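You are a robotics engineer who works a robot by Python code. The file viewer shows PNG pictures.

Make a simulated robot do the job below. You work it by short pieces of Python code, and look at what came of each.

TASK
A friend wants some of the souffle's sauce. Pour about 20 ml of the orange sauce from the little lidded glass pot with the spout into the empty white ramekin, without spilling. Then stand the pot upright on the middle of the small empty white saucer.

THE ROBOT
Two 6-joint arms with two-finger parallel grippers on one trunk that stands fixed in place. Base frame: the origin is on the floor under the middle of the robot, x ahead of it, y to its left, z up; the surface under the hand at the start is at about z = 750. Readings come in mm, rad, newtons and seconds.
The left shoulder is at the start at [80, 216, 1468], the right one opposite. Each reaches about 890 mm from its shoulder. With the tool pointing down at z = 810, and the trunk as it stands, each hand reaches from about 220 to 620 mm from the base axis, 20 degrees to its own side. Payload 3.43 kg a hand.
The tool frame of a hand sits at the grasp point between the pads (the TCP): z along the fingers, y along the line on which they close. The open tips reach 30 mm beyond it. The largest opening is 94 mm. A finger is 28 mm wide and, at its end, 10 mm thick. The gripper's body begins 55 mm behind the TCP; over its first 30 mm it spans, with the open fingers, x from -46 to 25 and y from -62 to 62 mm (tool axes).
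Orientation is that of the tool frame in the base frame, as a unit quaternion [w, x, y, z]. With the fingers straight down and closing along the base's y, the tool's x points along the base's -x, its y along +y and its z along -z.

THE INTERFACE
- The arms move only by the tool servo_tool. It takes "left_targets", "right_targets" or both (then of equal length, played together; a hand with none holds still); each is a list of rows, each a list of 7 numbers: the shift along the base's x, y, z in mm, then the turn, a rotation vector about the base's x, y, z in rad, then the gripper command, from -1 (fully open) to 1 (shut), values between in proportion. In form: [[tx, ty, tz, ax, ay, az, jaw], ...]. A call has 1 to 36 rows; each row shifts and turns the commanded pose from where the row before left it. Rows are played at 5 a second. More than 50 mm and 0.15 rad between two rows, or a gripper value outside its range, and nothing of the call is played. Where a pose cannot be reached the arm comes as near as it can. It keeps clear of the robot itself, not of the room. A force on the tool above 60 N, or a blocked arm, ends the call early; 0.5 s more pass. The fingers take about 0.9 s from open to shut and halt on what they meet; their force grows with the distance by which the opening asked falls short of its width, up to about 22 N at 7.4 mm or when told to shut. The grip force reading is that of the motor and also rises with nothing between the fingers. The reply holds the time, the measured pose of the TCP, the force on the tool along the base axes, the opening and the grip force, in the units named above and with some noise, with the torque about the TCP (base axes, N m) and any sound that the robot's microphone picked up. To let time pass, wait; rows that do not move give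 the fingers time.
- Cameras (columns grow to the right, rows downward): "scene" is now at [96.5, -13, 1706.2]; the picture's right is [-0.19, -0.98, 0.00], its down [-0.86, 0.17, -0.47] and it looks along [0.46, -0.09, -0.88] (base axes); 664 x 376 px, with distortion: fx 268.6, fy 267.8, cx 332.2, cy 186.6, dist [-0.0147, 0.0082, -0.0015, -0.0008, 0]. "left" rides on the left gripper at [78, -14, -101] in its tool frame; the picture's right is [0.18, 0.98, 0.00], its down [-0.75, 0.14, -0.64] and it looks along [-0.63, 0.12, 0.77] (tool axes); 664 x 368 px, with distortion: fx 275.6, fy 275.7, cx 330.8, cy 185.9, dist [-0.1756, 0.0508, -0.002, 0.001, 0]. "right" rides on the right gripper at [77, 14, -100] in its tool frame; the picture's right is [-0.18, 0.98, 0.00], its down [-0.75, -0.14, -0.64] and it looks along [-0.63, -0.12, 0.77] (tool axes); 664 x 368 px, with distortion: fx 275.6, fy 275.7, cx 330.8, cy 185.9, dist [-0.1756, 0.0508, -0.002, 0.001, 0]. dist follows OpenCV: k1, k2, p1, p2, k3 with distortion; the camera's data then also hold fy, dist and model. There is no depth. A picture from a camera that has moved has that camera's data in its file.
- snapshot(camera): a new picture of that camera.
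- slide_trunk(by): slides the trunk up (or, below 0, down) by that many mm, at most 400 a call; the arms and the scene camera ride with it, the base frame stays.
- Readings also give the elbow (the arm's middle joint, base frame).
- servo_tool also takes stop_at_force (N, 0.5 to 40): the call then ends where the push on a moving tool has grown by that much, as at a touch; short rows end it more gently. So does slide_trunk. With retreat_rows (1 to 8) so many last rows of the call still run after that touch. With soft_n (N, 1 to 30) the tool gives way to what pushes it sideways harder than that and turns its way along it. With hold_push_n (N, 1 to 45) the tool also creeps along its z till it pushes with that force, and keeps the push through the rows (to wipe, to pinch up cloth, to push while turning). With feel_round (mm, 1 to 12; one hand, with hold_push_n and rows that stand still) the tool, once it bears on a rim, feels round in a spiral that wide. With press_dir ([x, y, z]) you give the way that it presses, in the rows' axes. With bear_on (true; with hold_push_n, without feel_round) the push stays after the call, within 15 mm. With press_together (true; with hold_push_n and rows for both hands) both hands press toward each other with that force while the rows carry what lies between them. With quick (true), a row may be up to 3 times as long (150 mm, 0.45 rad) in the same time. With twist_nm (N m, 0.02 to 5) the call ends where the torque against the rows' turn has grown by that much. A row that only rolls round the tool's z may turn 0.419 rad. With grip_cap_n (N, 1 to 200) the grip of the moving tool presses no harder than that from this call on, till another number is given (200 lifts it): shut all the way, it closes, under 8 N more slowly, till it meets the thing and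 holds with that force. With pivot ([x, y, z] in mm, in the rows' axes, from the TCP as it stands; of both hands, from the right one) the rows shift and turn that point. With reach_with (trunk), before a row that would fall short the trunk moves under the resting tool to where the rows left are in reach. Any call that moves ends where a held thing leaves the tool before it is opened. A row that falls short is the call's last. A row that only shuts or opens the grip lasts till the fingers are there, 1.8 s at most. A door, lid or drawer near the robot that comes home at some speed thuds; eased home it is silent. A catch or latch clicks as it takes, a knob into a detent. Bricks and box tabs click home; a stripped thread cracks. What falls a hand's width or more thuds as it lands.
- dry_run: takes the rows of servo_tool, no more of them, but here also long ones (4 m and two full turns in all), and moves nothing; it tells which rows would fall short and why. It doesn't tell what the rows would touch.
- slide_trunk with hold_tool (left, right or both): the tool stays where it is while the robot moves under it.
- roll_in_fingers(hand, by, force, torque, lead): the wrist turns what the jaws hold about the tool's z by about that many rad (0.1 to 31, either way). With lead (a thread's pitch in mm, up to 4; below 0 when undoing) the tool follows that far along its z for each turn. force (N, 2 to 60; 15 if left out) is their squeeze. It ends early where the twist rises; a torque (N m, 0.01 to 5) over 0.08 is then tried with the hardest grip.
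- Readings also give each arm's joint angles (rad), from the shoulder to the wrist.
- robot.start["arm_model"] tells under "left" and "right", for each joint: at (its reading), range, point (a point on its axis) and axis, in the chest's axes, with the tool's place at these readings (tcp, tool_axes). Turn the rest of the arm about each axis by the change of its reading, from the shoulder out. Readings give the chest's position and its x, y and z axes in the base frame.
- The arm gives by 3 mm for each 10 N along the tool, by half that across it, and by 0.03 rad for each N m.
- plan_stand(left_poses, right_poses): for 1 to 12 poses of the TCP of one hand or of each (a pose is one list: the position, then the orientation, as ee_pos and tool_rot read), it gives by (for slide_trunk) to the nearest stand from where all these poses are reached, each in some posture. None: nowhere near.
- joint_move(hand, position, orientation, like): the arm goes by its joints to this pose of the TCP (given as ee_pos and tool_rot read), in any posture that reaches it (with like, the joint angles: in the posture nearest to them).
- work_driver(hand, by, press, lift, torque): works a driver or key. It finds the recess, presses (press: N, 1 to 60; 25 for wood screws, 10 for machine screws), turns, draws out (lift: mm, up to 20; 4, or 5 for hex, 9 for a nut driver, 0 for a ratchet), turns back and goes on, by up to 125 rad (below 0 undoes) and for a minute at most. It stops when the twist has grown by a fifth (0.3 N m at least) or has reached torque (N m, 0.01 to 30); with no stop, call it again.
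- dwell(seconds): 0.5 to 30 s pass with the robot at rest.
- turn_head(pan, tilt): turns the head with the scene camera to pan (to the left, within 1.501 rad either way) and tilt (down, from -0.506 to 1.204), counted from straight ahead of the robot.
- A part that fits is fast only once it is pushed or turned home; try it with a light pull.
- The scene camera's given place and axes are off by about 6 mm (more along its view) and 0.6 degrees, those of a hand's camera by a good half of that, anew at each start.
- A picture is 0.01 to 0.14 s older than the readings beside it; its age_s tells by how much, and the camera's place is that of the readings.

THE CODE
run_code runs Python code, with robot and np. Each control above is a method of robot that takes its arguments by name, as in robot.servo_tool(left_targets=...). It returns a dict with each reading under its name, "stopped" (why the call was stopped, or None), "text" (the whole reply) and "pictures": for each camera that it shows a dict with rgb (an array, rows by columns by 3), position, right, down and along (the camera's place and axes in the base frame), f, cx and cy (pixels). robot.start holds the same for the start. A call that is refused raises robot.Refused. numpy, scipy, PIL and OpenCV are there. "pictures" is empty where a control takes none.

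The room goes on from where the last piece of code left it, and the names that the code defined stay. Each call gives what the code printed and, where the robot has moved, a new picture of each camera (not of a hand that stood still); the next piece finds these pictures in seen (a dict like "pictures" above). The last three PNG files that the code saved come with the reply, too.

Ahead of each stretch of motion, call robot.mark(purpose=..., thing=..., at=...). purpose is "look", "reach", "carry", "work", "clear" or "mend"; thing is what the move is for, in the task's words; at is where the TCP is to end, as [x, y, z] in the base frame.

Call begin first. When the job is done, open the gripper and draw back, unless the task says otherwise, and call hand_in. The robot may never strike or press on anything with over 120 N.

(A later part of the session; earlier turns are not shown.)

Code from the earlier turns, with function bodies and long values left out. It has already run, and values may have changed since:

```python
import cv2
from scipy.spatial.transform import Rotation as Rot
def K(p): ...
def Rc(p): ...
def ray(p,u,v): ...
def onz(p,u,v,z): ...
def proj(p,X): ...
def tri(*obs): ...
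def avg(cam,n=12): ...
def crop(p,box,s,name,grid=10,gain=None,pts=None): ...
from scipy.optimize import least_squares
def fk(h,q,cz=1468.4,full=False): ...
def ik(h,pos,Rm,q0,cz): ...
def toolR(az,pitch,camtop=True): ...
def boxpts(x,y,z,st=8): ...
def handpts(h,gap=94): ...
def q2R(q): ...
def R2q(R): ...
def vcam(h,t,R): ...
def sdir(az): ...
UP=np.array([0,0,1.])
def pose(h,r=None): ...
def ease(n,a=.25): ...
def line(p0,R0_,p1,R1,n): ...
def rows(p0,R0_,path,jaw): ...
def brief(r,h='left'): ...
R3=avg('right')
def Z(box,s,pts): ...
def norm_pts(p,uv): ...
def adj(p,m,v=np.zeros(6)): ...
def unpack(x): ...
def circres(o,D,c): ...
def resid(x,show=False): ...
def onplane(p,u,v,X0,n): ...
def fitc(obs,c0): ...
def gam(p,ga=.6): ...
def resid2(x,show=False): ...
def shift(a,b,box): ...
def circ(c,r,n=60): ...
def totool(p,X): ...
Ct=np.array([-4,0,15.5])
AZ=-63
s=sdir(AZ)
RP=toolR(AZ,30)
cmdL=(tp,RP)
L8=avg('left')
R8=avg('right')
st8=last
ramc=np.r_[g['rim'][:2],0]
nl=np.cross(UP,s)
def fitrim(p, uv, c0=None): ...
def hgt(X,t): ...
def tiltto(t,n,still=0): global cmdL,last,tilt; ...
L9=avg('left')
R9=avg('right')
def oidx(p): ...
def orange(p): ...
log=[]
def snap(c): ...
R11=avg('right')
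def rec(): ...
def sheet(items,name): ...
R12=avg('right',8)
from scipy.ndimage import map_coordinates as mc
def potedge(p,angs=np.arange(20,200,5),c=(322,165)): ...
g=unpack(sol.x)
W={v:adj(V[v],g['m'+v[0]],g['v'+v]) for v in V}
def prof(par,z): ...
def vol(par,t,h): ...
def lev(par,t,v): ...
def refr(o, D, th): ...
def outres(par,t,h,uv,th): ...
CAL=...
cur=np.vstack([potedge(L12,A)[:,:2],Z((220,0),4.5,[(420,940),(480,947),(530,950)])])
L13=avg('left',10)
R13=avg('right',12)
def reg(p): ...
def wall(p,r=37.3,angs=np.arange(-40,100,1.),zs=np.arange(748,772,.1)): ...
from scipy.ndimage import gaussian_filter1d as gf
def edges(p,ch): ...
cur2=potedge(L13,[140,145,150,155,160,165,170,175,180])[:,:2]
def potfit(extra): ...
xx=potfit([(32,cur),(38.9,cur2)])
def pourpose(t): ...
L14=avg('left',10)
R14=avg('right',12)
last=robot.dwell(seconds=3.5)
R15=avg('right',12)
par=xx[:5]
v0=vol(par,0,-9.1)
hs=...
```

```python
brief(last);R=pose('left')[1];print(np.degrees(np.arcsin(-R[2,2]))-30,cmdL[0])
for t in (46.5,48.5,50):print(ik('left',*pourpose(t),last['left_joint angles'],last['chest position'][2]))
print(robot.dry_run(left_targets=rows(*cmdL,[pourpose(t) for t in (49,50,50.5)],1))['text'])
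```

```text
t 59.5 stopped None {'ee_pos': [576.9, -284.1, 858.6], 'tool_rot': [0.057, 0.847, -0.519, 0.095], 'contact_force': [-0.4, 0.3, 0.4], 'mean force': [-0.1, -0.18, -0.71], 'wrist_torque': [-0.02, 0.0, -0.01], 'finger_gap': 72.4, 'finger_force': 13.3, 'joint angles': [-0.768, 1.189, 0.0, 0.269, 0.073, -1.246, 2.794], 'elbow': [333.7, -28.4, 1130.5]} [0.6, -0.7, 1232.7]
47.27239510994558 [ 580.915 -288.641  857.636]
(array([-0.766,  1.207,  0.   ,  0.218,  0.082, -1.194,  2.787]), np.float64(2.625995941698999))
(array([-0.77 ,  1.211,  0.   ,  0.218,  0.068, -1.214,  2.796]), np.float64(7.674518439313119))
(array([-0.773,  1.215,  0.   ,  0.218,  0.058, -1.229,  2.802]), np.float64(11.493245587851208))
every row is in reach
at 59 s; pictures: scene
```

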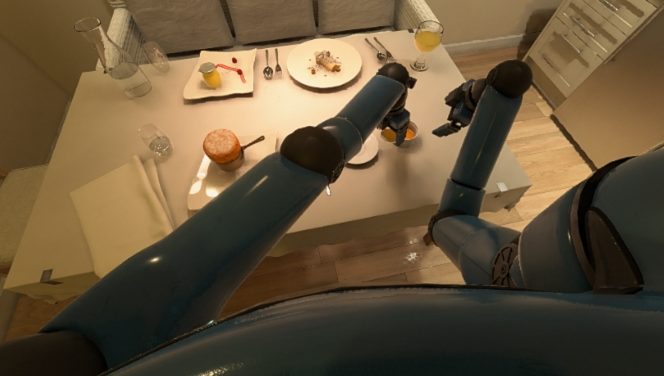

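```python
def shadow(p):
    w,zs,d=wall(p,zs=np.arange(732,760,.1));o=[]
    for i in range(56,126,14):
        b=((w[:,i:i+14,0]/255)**2.2).mean(1);gr=-gf(b,15,order=1);gr[zs>755]=0;gr[zs<738]=0;o.append(zs[np.argmax(gr)])
    return np.array(o)
for nm,p in (('R3',R3),('R8',R8),('R9',R9),('R11',R11),('R12',R12),('R13',R13),('R14',R14),('R15',R15)):print(nm,shadow(p),shadow(p).mean().round(2))
tnow,Rn=pose('left');Cn=tnow+Rn@Ct;print((Cn-ramc)@s,(Cn-ramc)@nl,Cn[2])
for t in (49,49.5,50):
  for dz in (15,25,35):
    R=toolR(AZ,30+t);Cc=Cn+dz*UP;q,e=ik('left',Cc-R@Ct,R,[-.768,1.1,0,.5,.07,-1.3,2.79],1232.7);tipw=Cc+R@(np.array([46.9,0,62.])-Ct)
    print(t,dz,q,round(e,1),round((tipw-ramc)@s,1),round(tipw[2],1))
print(ik('left',tnow,Rn,[-.768,1.1,0,.5,.07,-1.3,2.79],1232.7))
```

```text
R3 [743.  740.9 740.5 741.2 742.7] 741.66
R8 [742.7 741.6 741.2 742.4 743.8] 742.34
R9 [742.5 741.5 741.1 741.7 743.4] 742.04
R11 [742.8 741.6 741.3 742.1 743.9] 742.34
R12 [745.1 741.5 741.2 742.5 743.8] 742.82
R13 [746.4 746.5 747.  744.6 746. ] 746.1
R14 [747.2 748.  747.8 748.3 749.5] 748.16
R15 [747.3 748.  748.2 748.2 749.4] 748.22
-86.72633671899123 -1.4834190816277926 842.5996316478554
49 15 [-0.77   1.236  0.     0.218  0.065 -1.266  2.799] 2.0 -27.9 821.7
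49 25 [-0.77   1.25   0.     0.218  0.065 -1.286  2.8  ] 0.3 -27.9 831.7
49 35 [-0.77   1.2    0.     0.356  0.063 -1.375  2.805] 0.0 -27.9 841.7
49.5 15 [-0.771  1.236  0.     0.218  0.062 -1.27   2.801] 3.2 -28.2 821.2
49.5 25 [-0.771  1.251  0.     0.218  0.061 -1.291  2.802] 1.6 -28.2 831.2
49.5 35 [-0.771  1.266  0.     0.218  0.061 -1.311  2.802] 0.0 -28.2 841.2
50 15 [-0.772  1.237  0.     0.218  0.058 -1.275  2.802] 4.4 -28.5 820.6
50 25 [-0.772  1.251  0.     0.218  0.058 -1.295  2.803] 2.8 -28.5 830.6
50 35 [-0.772  1.266  0.     0.218  0.058 -1.315  2.804] 1.3 -28.5 840.6
(array([-0.768,  1.211,  0.   ,  0.218,  0.075, -1.218,  2.791]), np.float64(0.37435217905386975))
at 59 s; pictures: none, as the robot has not moved
```

```python
robot.mark(purpose='work',thing='pour the orange sauce into the white ramekin',at=[float(x) for x in pourpose(0)[0]])
tiltto(0,16,still=3);brief(last);print(cmdL[0],Rot.from_matrix(pose('left')[1]@cmdL[1].T).as_rotvec())
L16=avg('left',10);R16=avg('right',10)
print('R16',*edges(R16,[1,0,-1]),shadow(R16).mean())
crop(R16,(305,40,485,230),6,'b.png',gain=.5)
crop(L16,(220,0,460,250),4.5,'a.png',gain=.5,grid=20)
xx=potfit([(32,cur),(38.9,cur2)])
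uv=potedge(L16,[50,60,70,110,120,130,140,150,160])[:,:2];par=xx[:5]
h=least_squares(lambda h:outres(par,0,h[0],uv,1.8)[0],[-16.]).x[0];print(h,vol(par,0,h),vol(par,0,-9.1)-vol(par,0,h))
```

```text
t 63.3 tilt 0 -0.88 None [570.2, -271.9, 848.5] [-0.3, 0.7, -0.8] []
t 63.3 stopped None {'ee_pos': [570.2, -271.9, 848.5], 'tool_rot': [0.263, 0.736, -0.449, 0.433], 'contact_force': [-0.3, 0.7, -0.8], 'mean force': [-0.1, -0.01, -0.88], 'wrist_torque': [0.03, -0.02, -0.03], 'finger_gap': 72.4, 'finger_force': 13.3, 'joint angles': [-0.679, 0.494, 0.0, 1.251, 0.518, -0.791, 2.546], 'elbow': [238.5, 87.5, 931.1], "joints allow a turn about the tool's z of": [5.411, -0.349]} [0.6, -0.6, 1232.7]
  > left joints allow a turn about the tool's z of: [5.411, -0.349]
[ 574.081 -275.229  849.214] [-0.013 -0.009  0.005]
R16 [761.5 760.9 760.7 761.  761.3 761.  761.  760.9 761.4 761.7] [0.004 0.31 ] 748.3000000000036
0 -8.3 [ 32.927  27.425   2.089   0.866 -21.324 -10.478 -14.055] 96.5 V0 30.2 poured [np.float64(4.6), np.float64(12.3)]
0 -9.1 [ 32.762  26.802   2.248   0.715 -21.499 -10.76  -14.377] 109.5 V0 29.0 poured [np.float64(3.4), np.float64(11.2)]
1.8 -8.3 [ 33.799  27.814   2.056   0.79  -21.625 -10.611 -14.249] 129.2 V0 32.3 poured [np.float64(4.9), np.float64(13.1)]
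1.8 -9.1 [ 33.989  28.238   2.203   1.519 -21.97  -11.038 -14.703] 143.6 V0 31.6 poured [np.float64(4.0), np.float64(12.2)]
-14.770578253509917 14.771499755867774 16.80382522458747
at 63 s; pictures: scene, left, b.png, a.png
```

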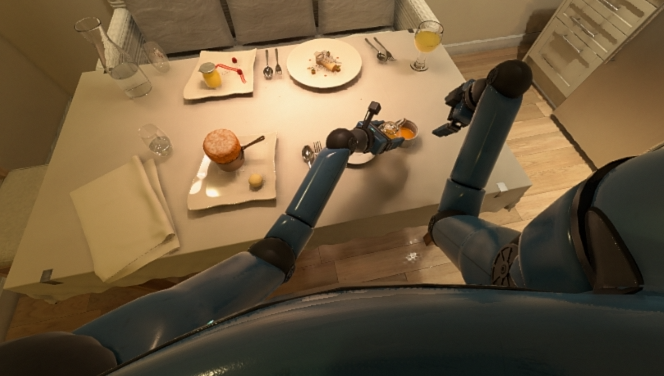

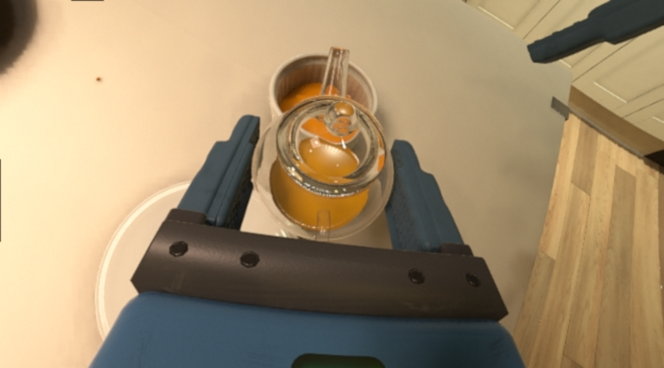

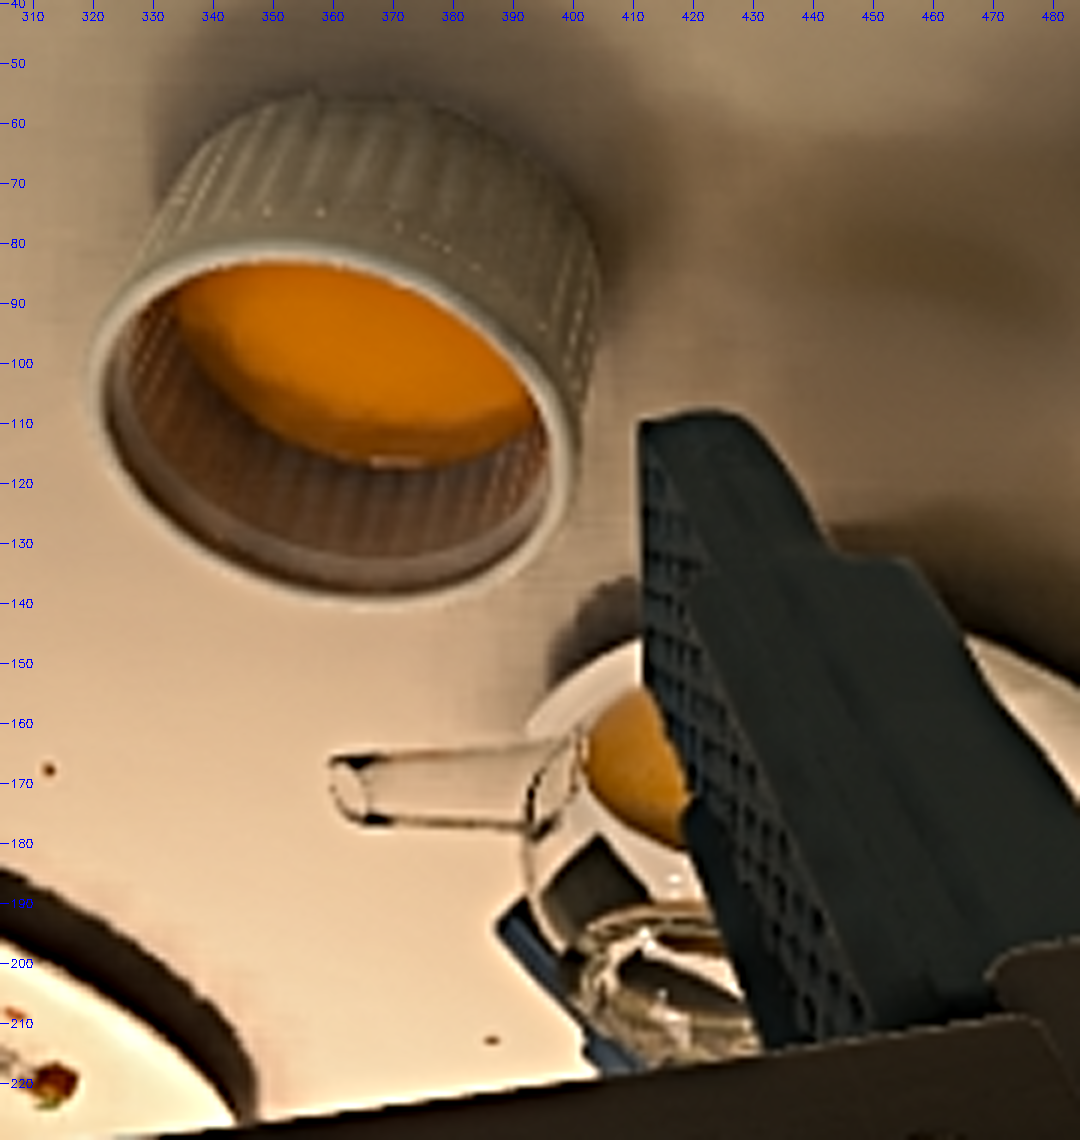

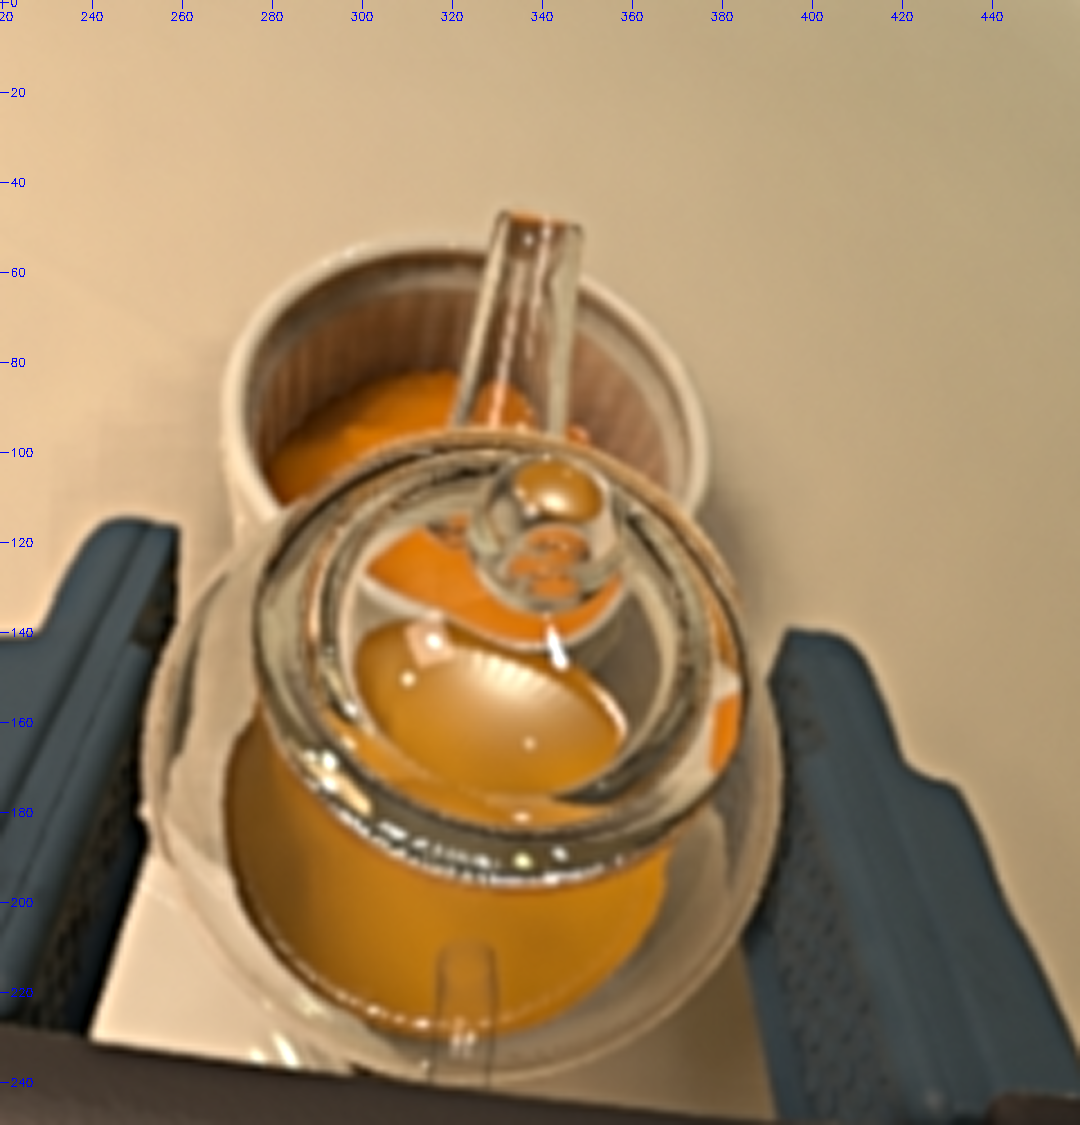

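```python
AA=[50,60,70,120,140,150,160]
for th,pp in ((1.8,xx[:5]),(0,np.array([32.927,27.425,2.089,.866,-21.324]))):
    hh=[]
    for p in (L8,L16):
        uv=potedge(p,AA)[:,:2];h=least_squares(lambda h:outres(pp,0,h[0],uv,th)[0],[-12.]).x[0];X=outres(pp,0,h,uv,th)[1];hh.append(h);print(th,round(h,2),np.hypot(X[:,0],X[:,1]))
    print('poured',vol(pp,0,hh[0])-vol(pp,0,hh[1]))
# left camera, far wall of the ramekin
def lwall(p,angs,zs,r):
    p=adj(p,g['mL']);a,z=np.meshgrid(np.radians(angs),zs);X=np.c_[g['rim'][0]+r*np.cos(a.ravel()),g['rim'][1]+r*np.sin(a.ravel()),z.ravel()];uv=proj(p,X)
    return np.stack([mc(np.asarray(p['rgb'],float)[...,c],[uv[:,1],uv[:,0]],order=3).reshape(a.shape) for c in range(3)],-1)
zs=np.arange(750,810,.1)
for nm,p,ch in (('L8',L8,[1,1,1]),('L9',L9,[1,1,1]),('L16',L16,[1,0,-1]),('L16',L16,[0,0,-1])):
    w=lwall(p,np.arange(-55,-30,1.),zs,37.3).mean(1);gr=np.abs(gf(w@np.array(ch),5,order=1));lum=gf(w.sum(1),5,order=1)
    m=(zs>754)&(zs<768);m2=(zs>790)&(zs<806);e1=zs[m][gr[m].argmax()];e2=zs[m2][lum[m2].argmax()];print(nm,e1.round(1),e2.round(1),(e2-e1).round(2))
# right camera: far edge of the sauce in the pot
for nm,uv,tipuv,st in (('R8',Z((305,40),6,[(537,790),(550,830),(600,865),(660,887)]),(357.5,169.5),st8),('R16',Z((305,40),6,[(582,755),(595,795),(640,832),(680,846)]),(363.3,171.2),last)):
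    t_,R_=pose('left',st);Cc=t_+R_@np.array([-3.75,0,14.5]);tipw=t_+R_@np.array([46.9,-.3,62.]);d=np.array(tipuv)-proj(W['R3'],tipw)[0]
    print(nm,d,least_squares(lambda z:circres(W['R3']['position'],norm_pts(R3,uv-d)@Rc(W['R3']),np.r_[Cc[:2],Cc[2]+z[0],z[1]]),[-10.,30]).x)
```

```text
1.8 -8.62 [34.12  33.708 33.421 30.17  30.215 30.372 31.825]
1.8 -14.68 [29.858 29.354 29.611 28.714 28.691 28.35  28.393]
poured 18.23500153120399
0 -8.12 [32.661 32.358 32.186 29.965 29.87  29.922 31.068]
0 -13.7 [29.052 28.647 28.912 28.249 28.144 27.788 27.771]
poured 15.781173916466575
L8 756.0 796.2 40.2
L9 754.0 795.1 41.1
L16 760.1 795.6 35.5
L16 762.8 795.6 32.8
R8 [-0.294 -1.104] [-6.427 29.285]
R16 [-0.569 -0.353] [-14.31   27.757]
at 63 s; pictures: none, as the robot has not moved
```

```python
Ct=np.array([-3.75,0,14.5]);t0,R0n=pose('left');sc=np.r_[g['sring'][:2],0];print(g['sring'],g['sout'])
t1=sc+793*UP-RP@Ct
pl=line(t0,R0n,t1,RP,12);pl=[(np.r_[p[:2],t0[2]+(t1[2]-t0[2])*u**1.7],R) for (p,R),u in zip(pl,ease(12))]
robot.mark(purpose='carry',thing='the little lidded glass pot, to the middle of the small white saucer',at=[float(x) for x in t1-14*UP])
last=robot.servo_tool(left_targets=rows(t0,R0n,pl,1));brief(last);print(t1,Rot.from_matrix(pose('left')[1]@RP.T).as_rotvec())
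L17=avg('left',8);R17=avg('right',8);S17=avg('scene',8)
crop(L17,(170,30,470,270),4,'a.png',gain=.7,grid=20)
crop(R17,(360,100,520,230),6,'b.png',gain=.7)
```

```text
[ 608.409 -192.072  751.32    33.199] [ 608.535 -191.912  766.209   74.299]
t 66.1 stopped None {'ee_pos': [602.4, -182.4, 805.1], 'tool_rot': [0.261, 0.738, -0.452, 0.428], 'contact_force': [0.1, -0.1, -0.9], 'wrist_torque': [0.03, 0.03, -0.02], 'finger_gap': 72.4, 'finger_force': 13.0, 'joint angles': [-0.499, 0.426, 0.0, 1.227, 0.721, -0.829, 2.279], 'elbow': [241.7, 128.2, 917.9], "joints allow a turn about the tool's z of": [5.236, -0.698]} [0.6, -0.6, 1232.7]
  > left joints allow a turn about the tool's z of: [5.236, -0.698]
[ 603.559 -182.554  803.498] [-0.002 -0.003  0.001]
at 66 s; pictures: scene, left, a.png, b.png
```

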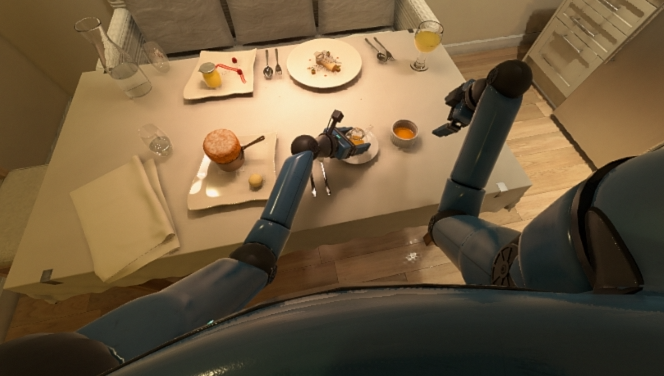

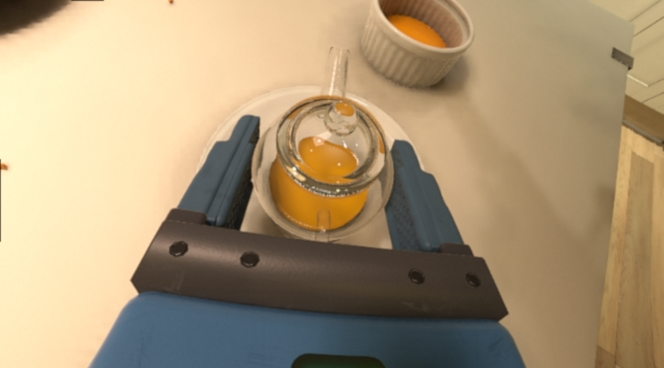

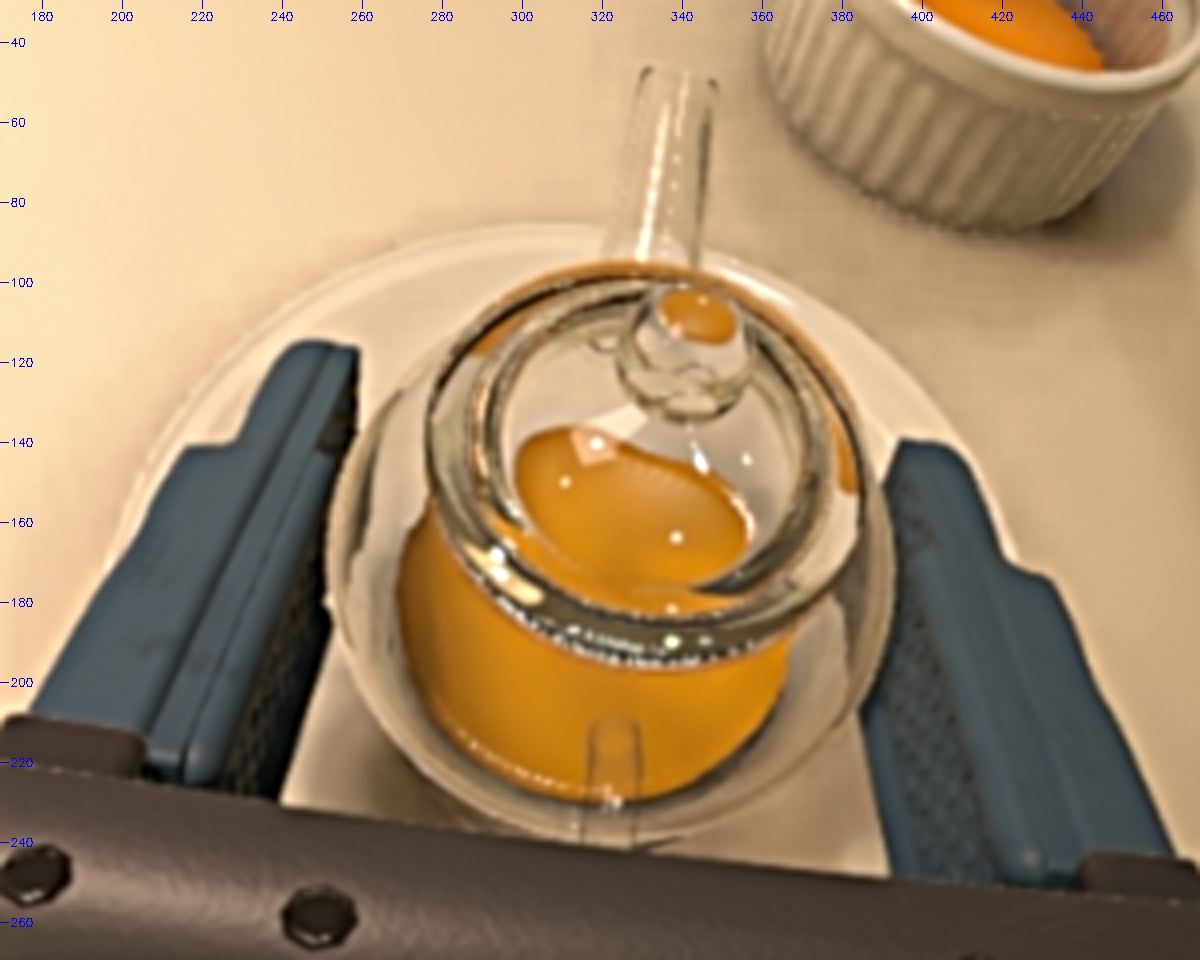

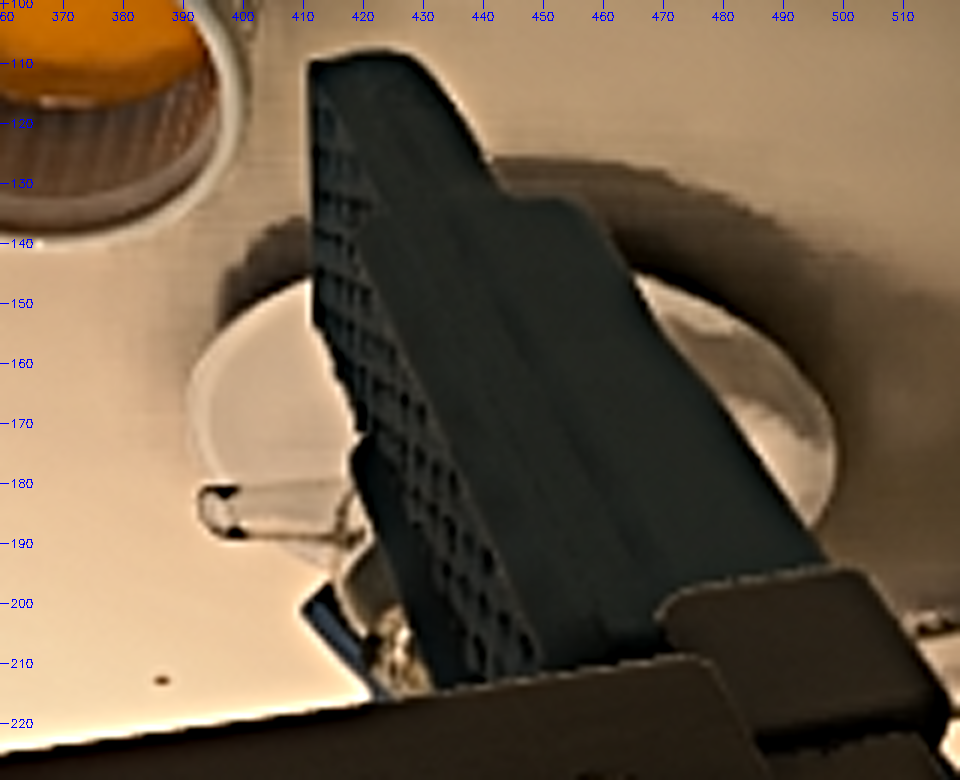

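```python
t0,R0n=pose('left');p=adj(vcam('left',t0,R0n),g['mL'])
uv=Z((170,30),4,[(105,555),(135,465),(200,365),(300,283),(420,235),(540,223),(720,258),(830,325),(920,405),(1000,525)])
c=least_squares(lambda c:circres(p['position'],norm_pts(p,uv)@Rc(p),np.r_[c,74.3]),[608,-192,766.]).x
Cn=t0+R0n@Ct;d=c[:2]-Cn[:2];print(c,Cn,d)
if np.linalg.norm(d)<6:
    rv=Rot.from_matrix(RP@R0n.T).as_rotvec()
    rl=[[d[0]/2,d[1]/2,-4,*(rv/2),1]]*2+[[0,0,-2,0,0,0,1]]+[[0,0,-1.2,0,0,0,1]]*10
    robot.mark(purpose='carry',thing='the little lidded glass pot, onto the middle of the small white saucer',at=[float(t0[0]+d[0]),float(t0[1]+d[1]),790.])
    last=robot.servo_tool(left_targets=[[float(x) for x in r] for r in rl],stop_at_force=2.0);brief(last)
    L18=avg('left',6);crop(L18,(170,30,470,270),4,'a.png',gain=.7,grid=20)
```

```text
[ 611.173 -195.683  765.239] [ 607.293 -191.93   794.633] [ 3.88  -3.753]
t 68.4 stopped stopped in row 9 (left hand): the force on the tool changed by as much as was asked; the commanded pose now lies on the row's line, as far along as the tool got {'ee_pos': [607.4, -186.4, 790.0], 'tool_rot': [0.263, 0.738, -0.453, 0.425], 'contact_force': [-0.5, 0.5, 2.5], 'wrist_torque': [-0.01, -0.04, 0.01], 'finger_gap': 72.4, 'finger_force': 13.8, 'joint angles': [-0.497, 0.45, 0.0, 1.147, 0.761, -0.796, 2.225], 'elbow': [247.1, 124.1, 919.9], "joints allow a turn about the tool's z of": [5.236, -0.698]} [0.3, -0.4, 1232.7]
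  > left joints allow a turn about the tool's z of: [5.236, -0.698]
  > stopped in row 9 (left hand): the force on the tool changed by as much as was asked; the commanded pose now lies on the row's line, as far along as the tool got
at 68 s; pictures: scene, left, a.png
```

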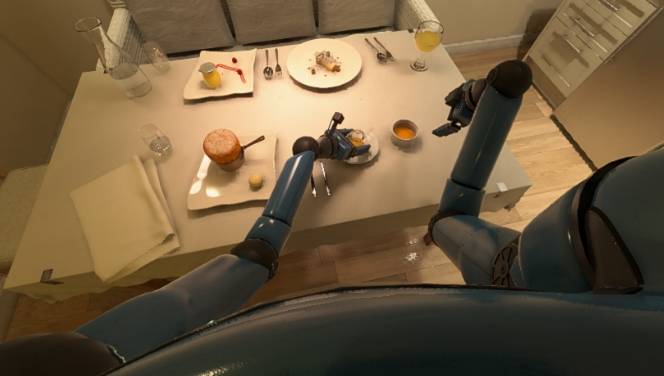

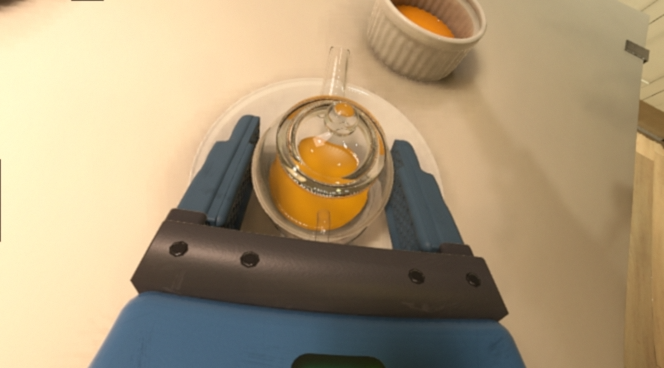

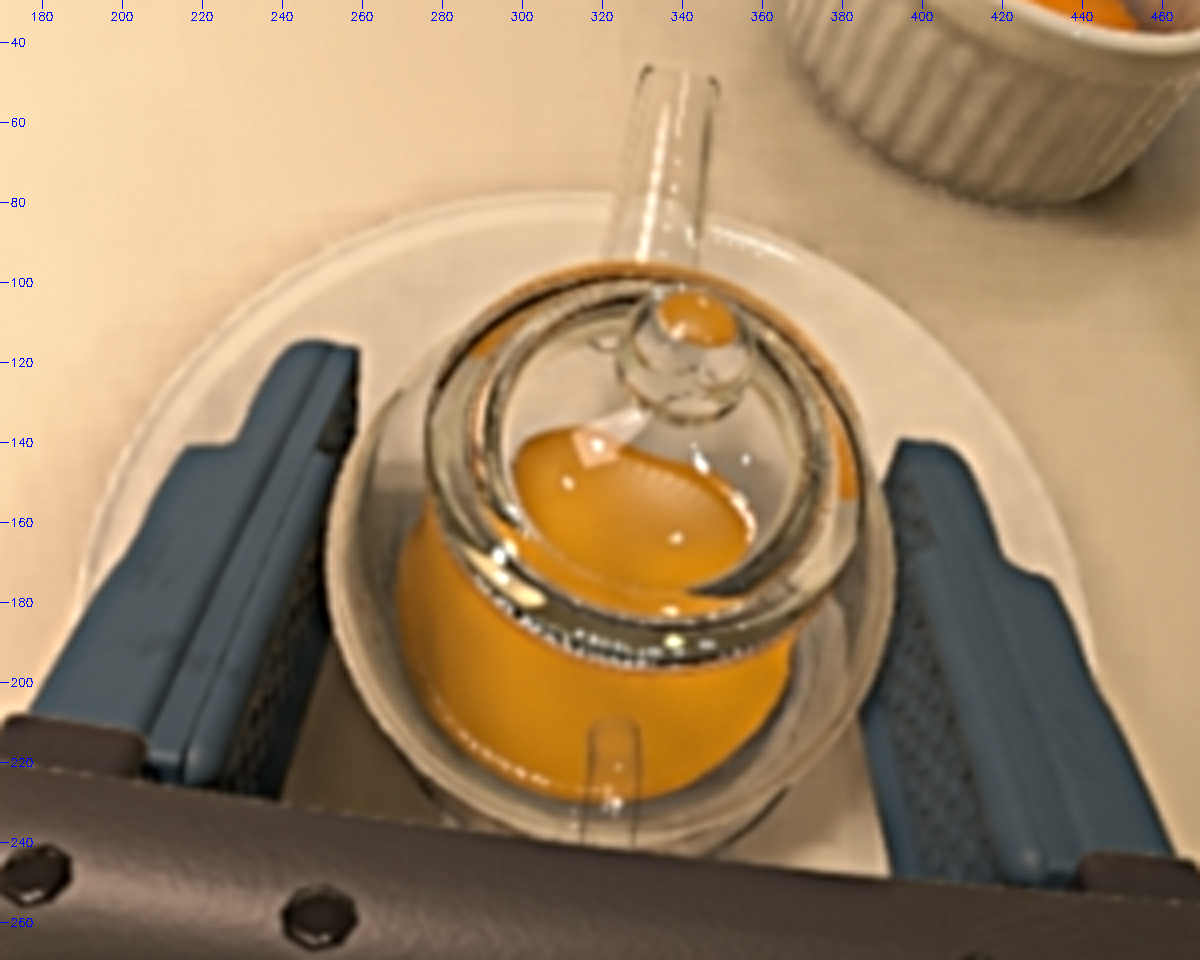

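```python
t0,R0n=pose('left');p=adj(vcam('left',t0,R0n),g['mL']);Cn=t0+R0n@Ct
uv=Z((170,30),4,[(74,605),(105,470),(185,345),(290,260),(420,207),(570,190),(740,215),(860,277),(970,375),(1055,505),(1090,630)])
ui=Z((170,30),4,[(428,775),(452,810),(788,790),(755,825),(720,848)])
print(Cn)
print(least_squares(lambda c:circres(p['position'],norm_pts(p,uv)@Rc(p),np.r_[c,74.3]),[608,-192,766.]).x)
print(least_squares(lambda c:circres(p['position'],norm_pts(p,ui)@Rc(p),np.r_[c,754,33.2]),[608,-192.]).x)
```

```text
[ 612.188 -195.946  779.5  ]
[ 610.1   -196.19   766.708]
[ 607.257 -194.66 ]
at 68 s; pictures: none, as the robot has not moved
```

```python
zt=R0n[:,2];pl=[(t0-110*u*zt+(15*u+45*u*u)*UP,R0n) for u in ease(11)]
robot.mark(purpose='clear',thing='the little lidded glass pot',at=[float(x) for x in pl[-1][0]])
last=robot.servo_tool(left_targets=[[0,0,0,0,0,0,-.85]]+rows(t0,R0n,pl,[-.85]*5+[-1]*6));brief(last)
L19=avg('left',8);S19=avg('scene',8);R19=avg('right',8)
crop(L19,(200,0,460,200),4.5,'a.png',gain=.7,grid=20)
crop(S19,(170,100,440,220),4.5,'b.png',gain=.5,grid=20)
crop(R19,(305,40,505,230),5,'c.png',gain=.5,grid=20)
print(*edges(R19,[1,0,-1]))
```

```text
t 71.7 stopped None {'ee_pos': [565.6, -100.4, 905.2], 'tool_rot': [0.263, 0.739, -0.452, 0.425], 'contact_force': [-0.3, -0.6, -1.3], 'wrist_torque': [0.01, 0.02, 0.01], 'finger_gap': 93.5, 'finger_force': 0.1, 'joint angles': [-0.374, 0.278, 0.0, 1.772, 0.66, -1.222, 2.466], 'elbow': [207.9, 166.8, 890.2], "joints allow a turn about the tool's z of": [5.411, -0.524]} [0.5, -0.5, 1232.7]
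  > left joints allow a turn about the tool's z of: [5.411, -0.524]
[761.8 761.4 761.  760.9 761.2 760.7 760.8 760.5 761.2 761.7] [0.07  0.318]
at 72 s; pictures: scene, left, a.png, b.png, c.png
```

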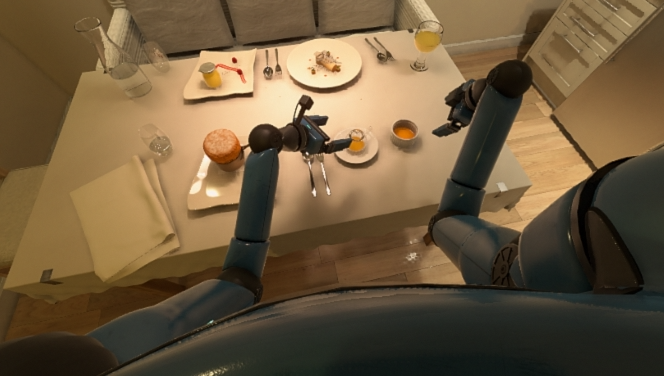

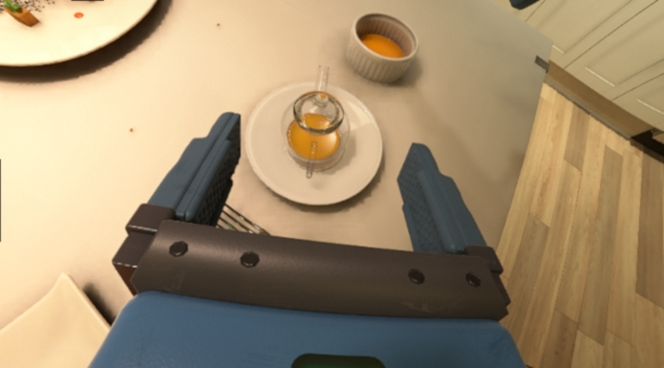

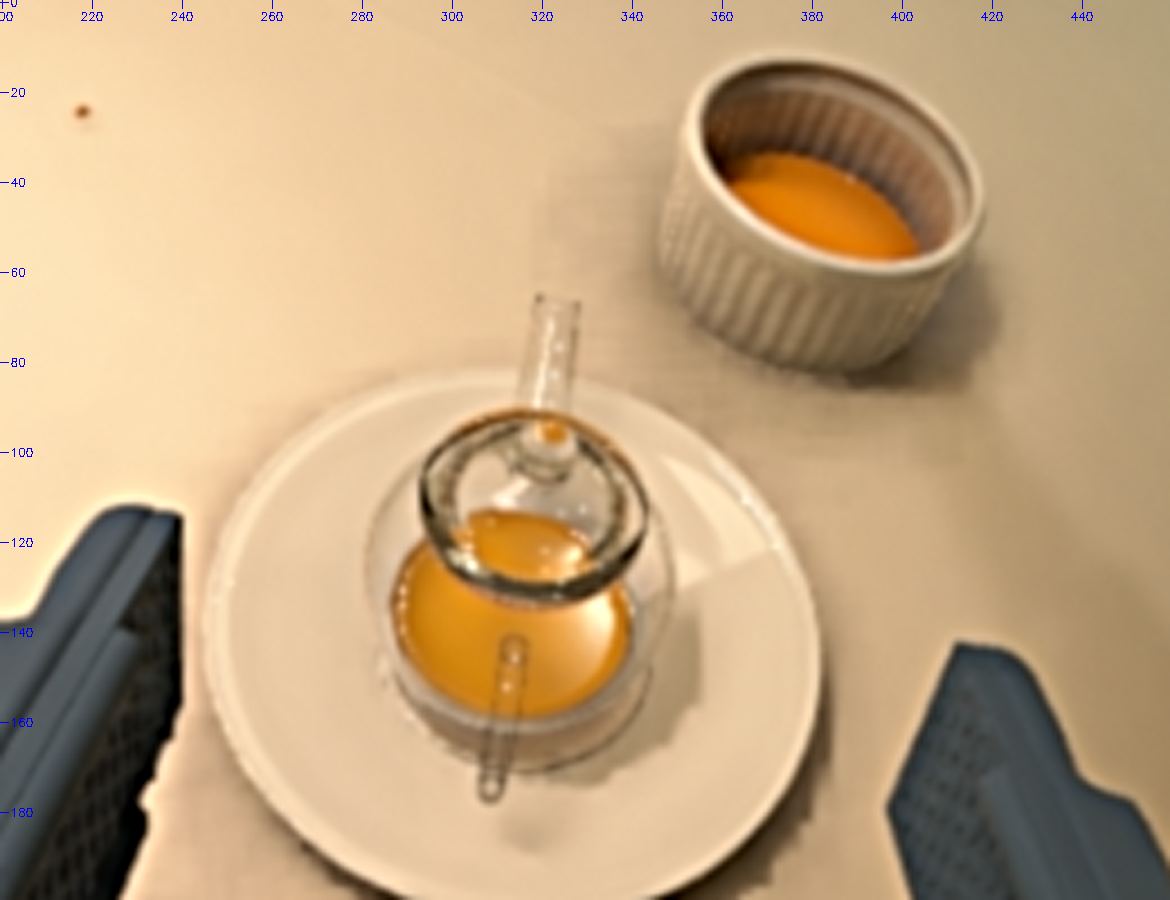

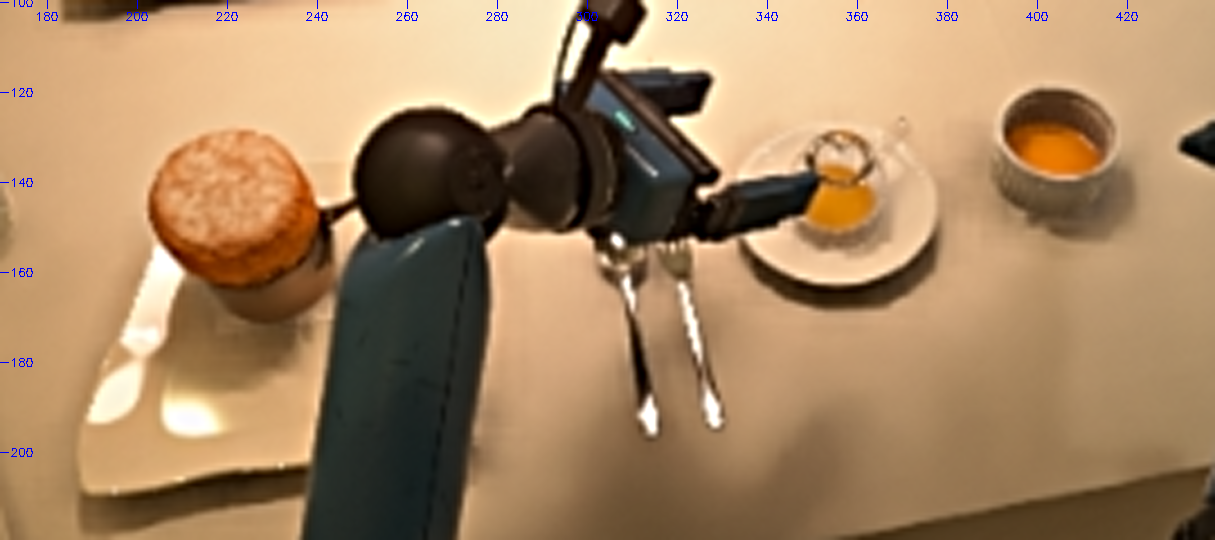

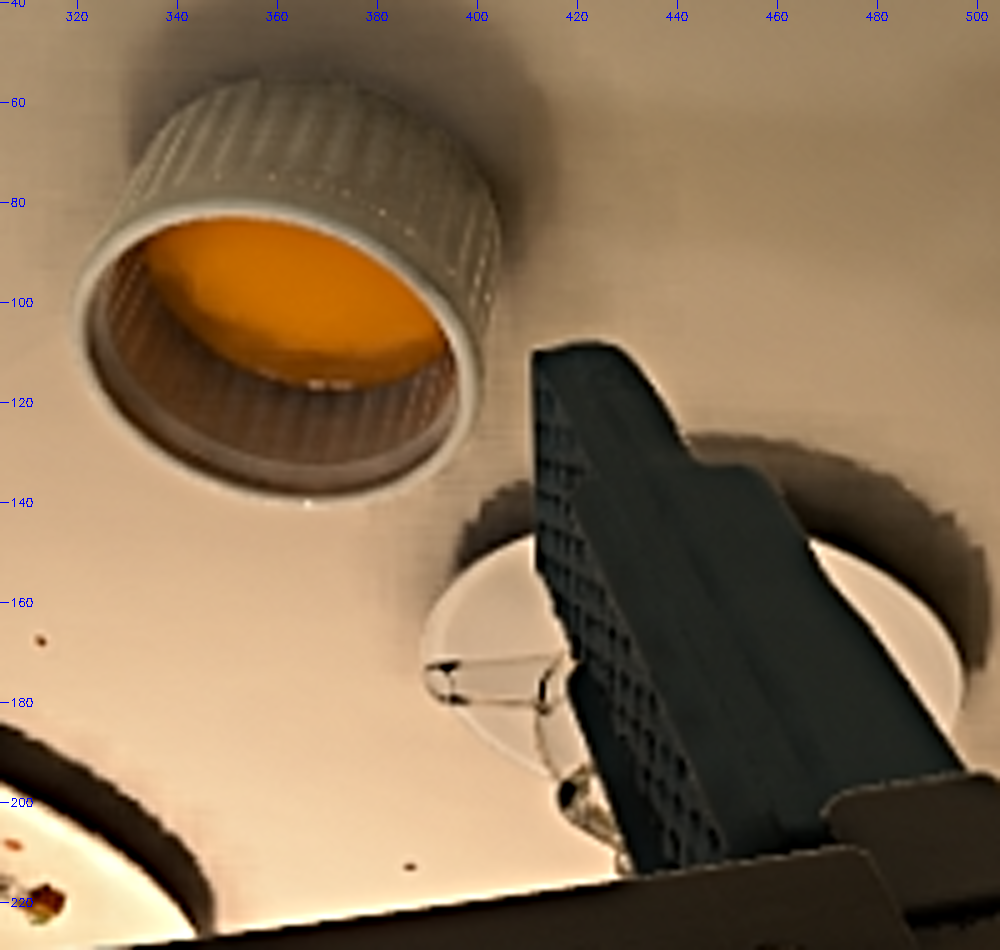

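Request:
hand_in()

```text
Handed in.
```

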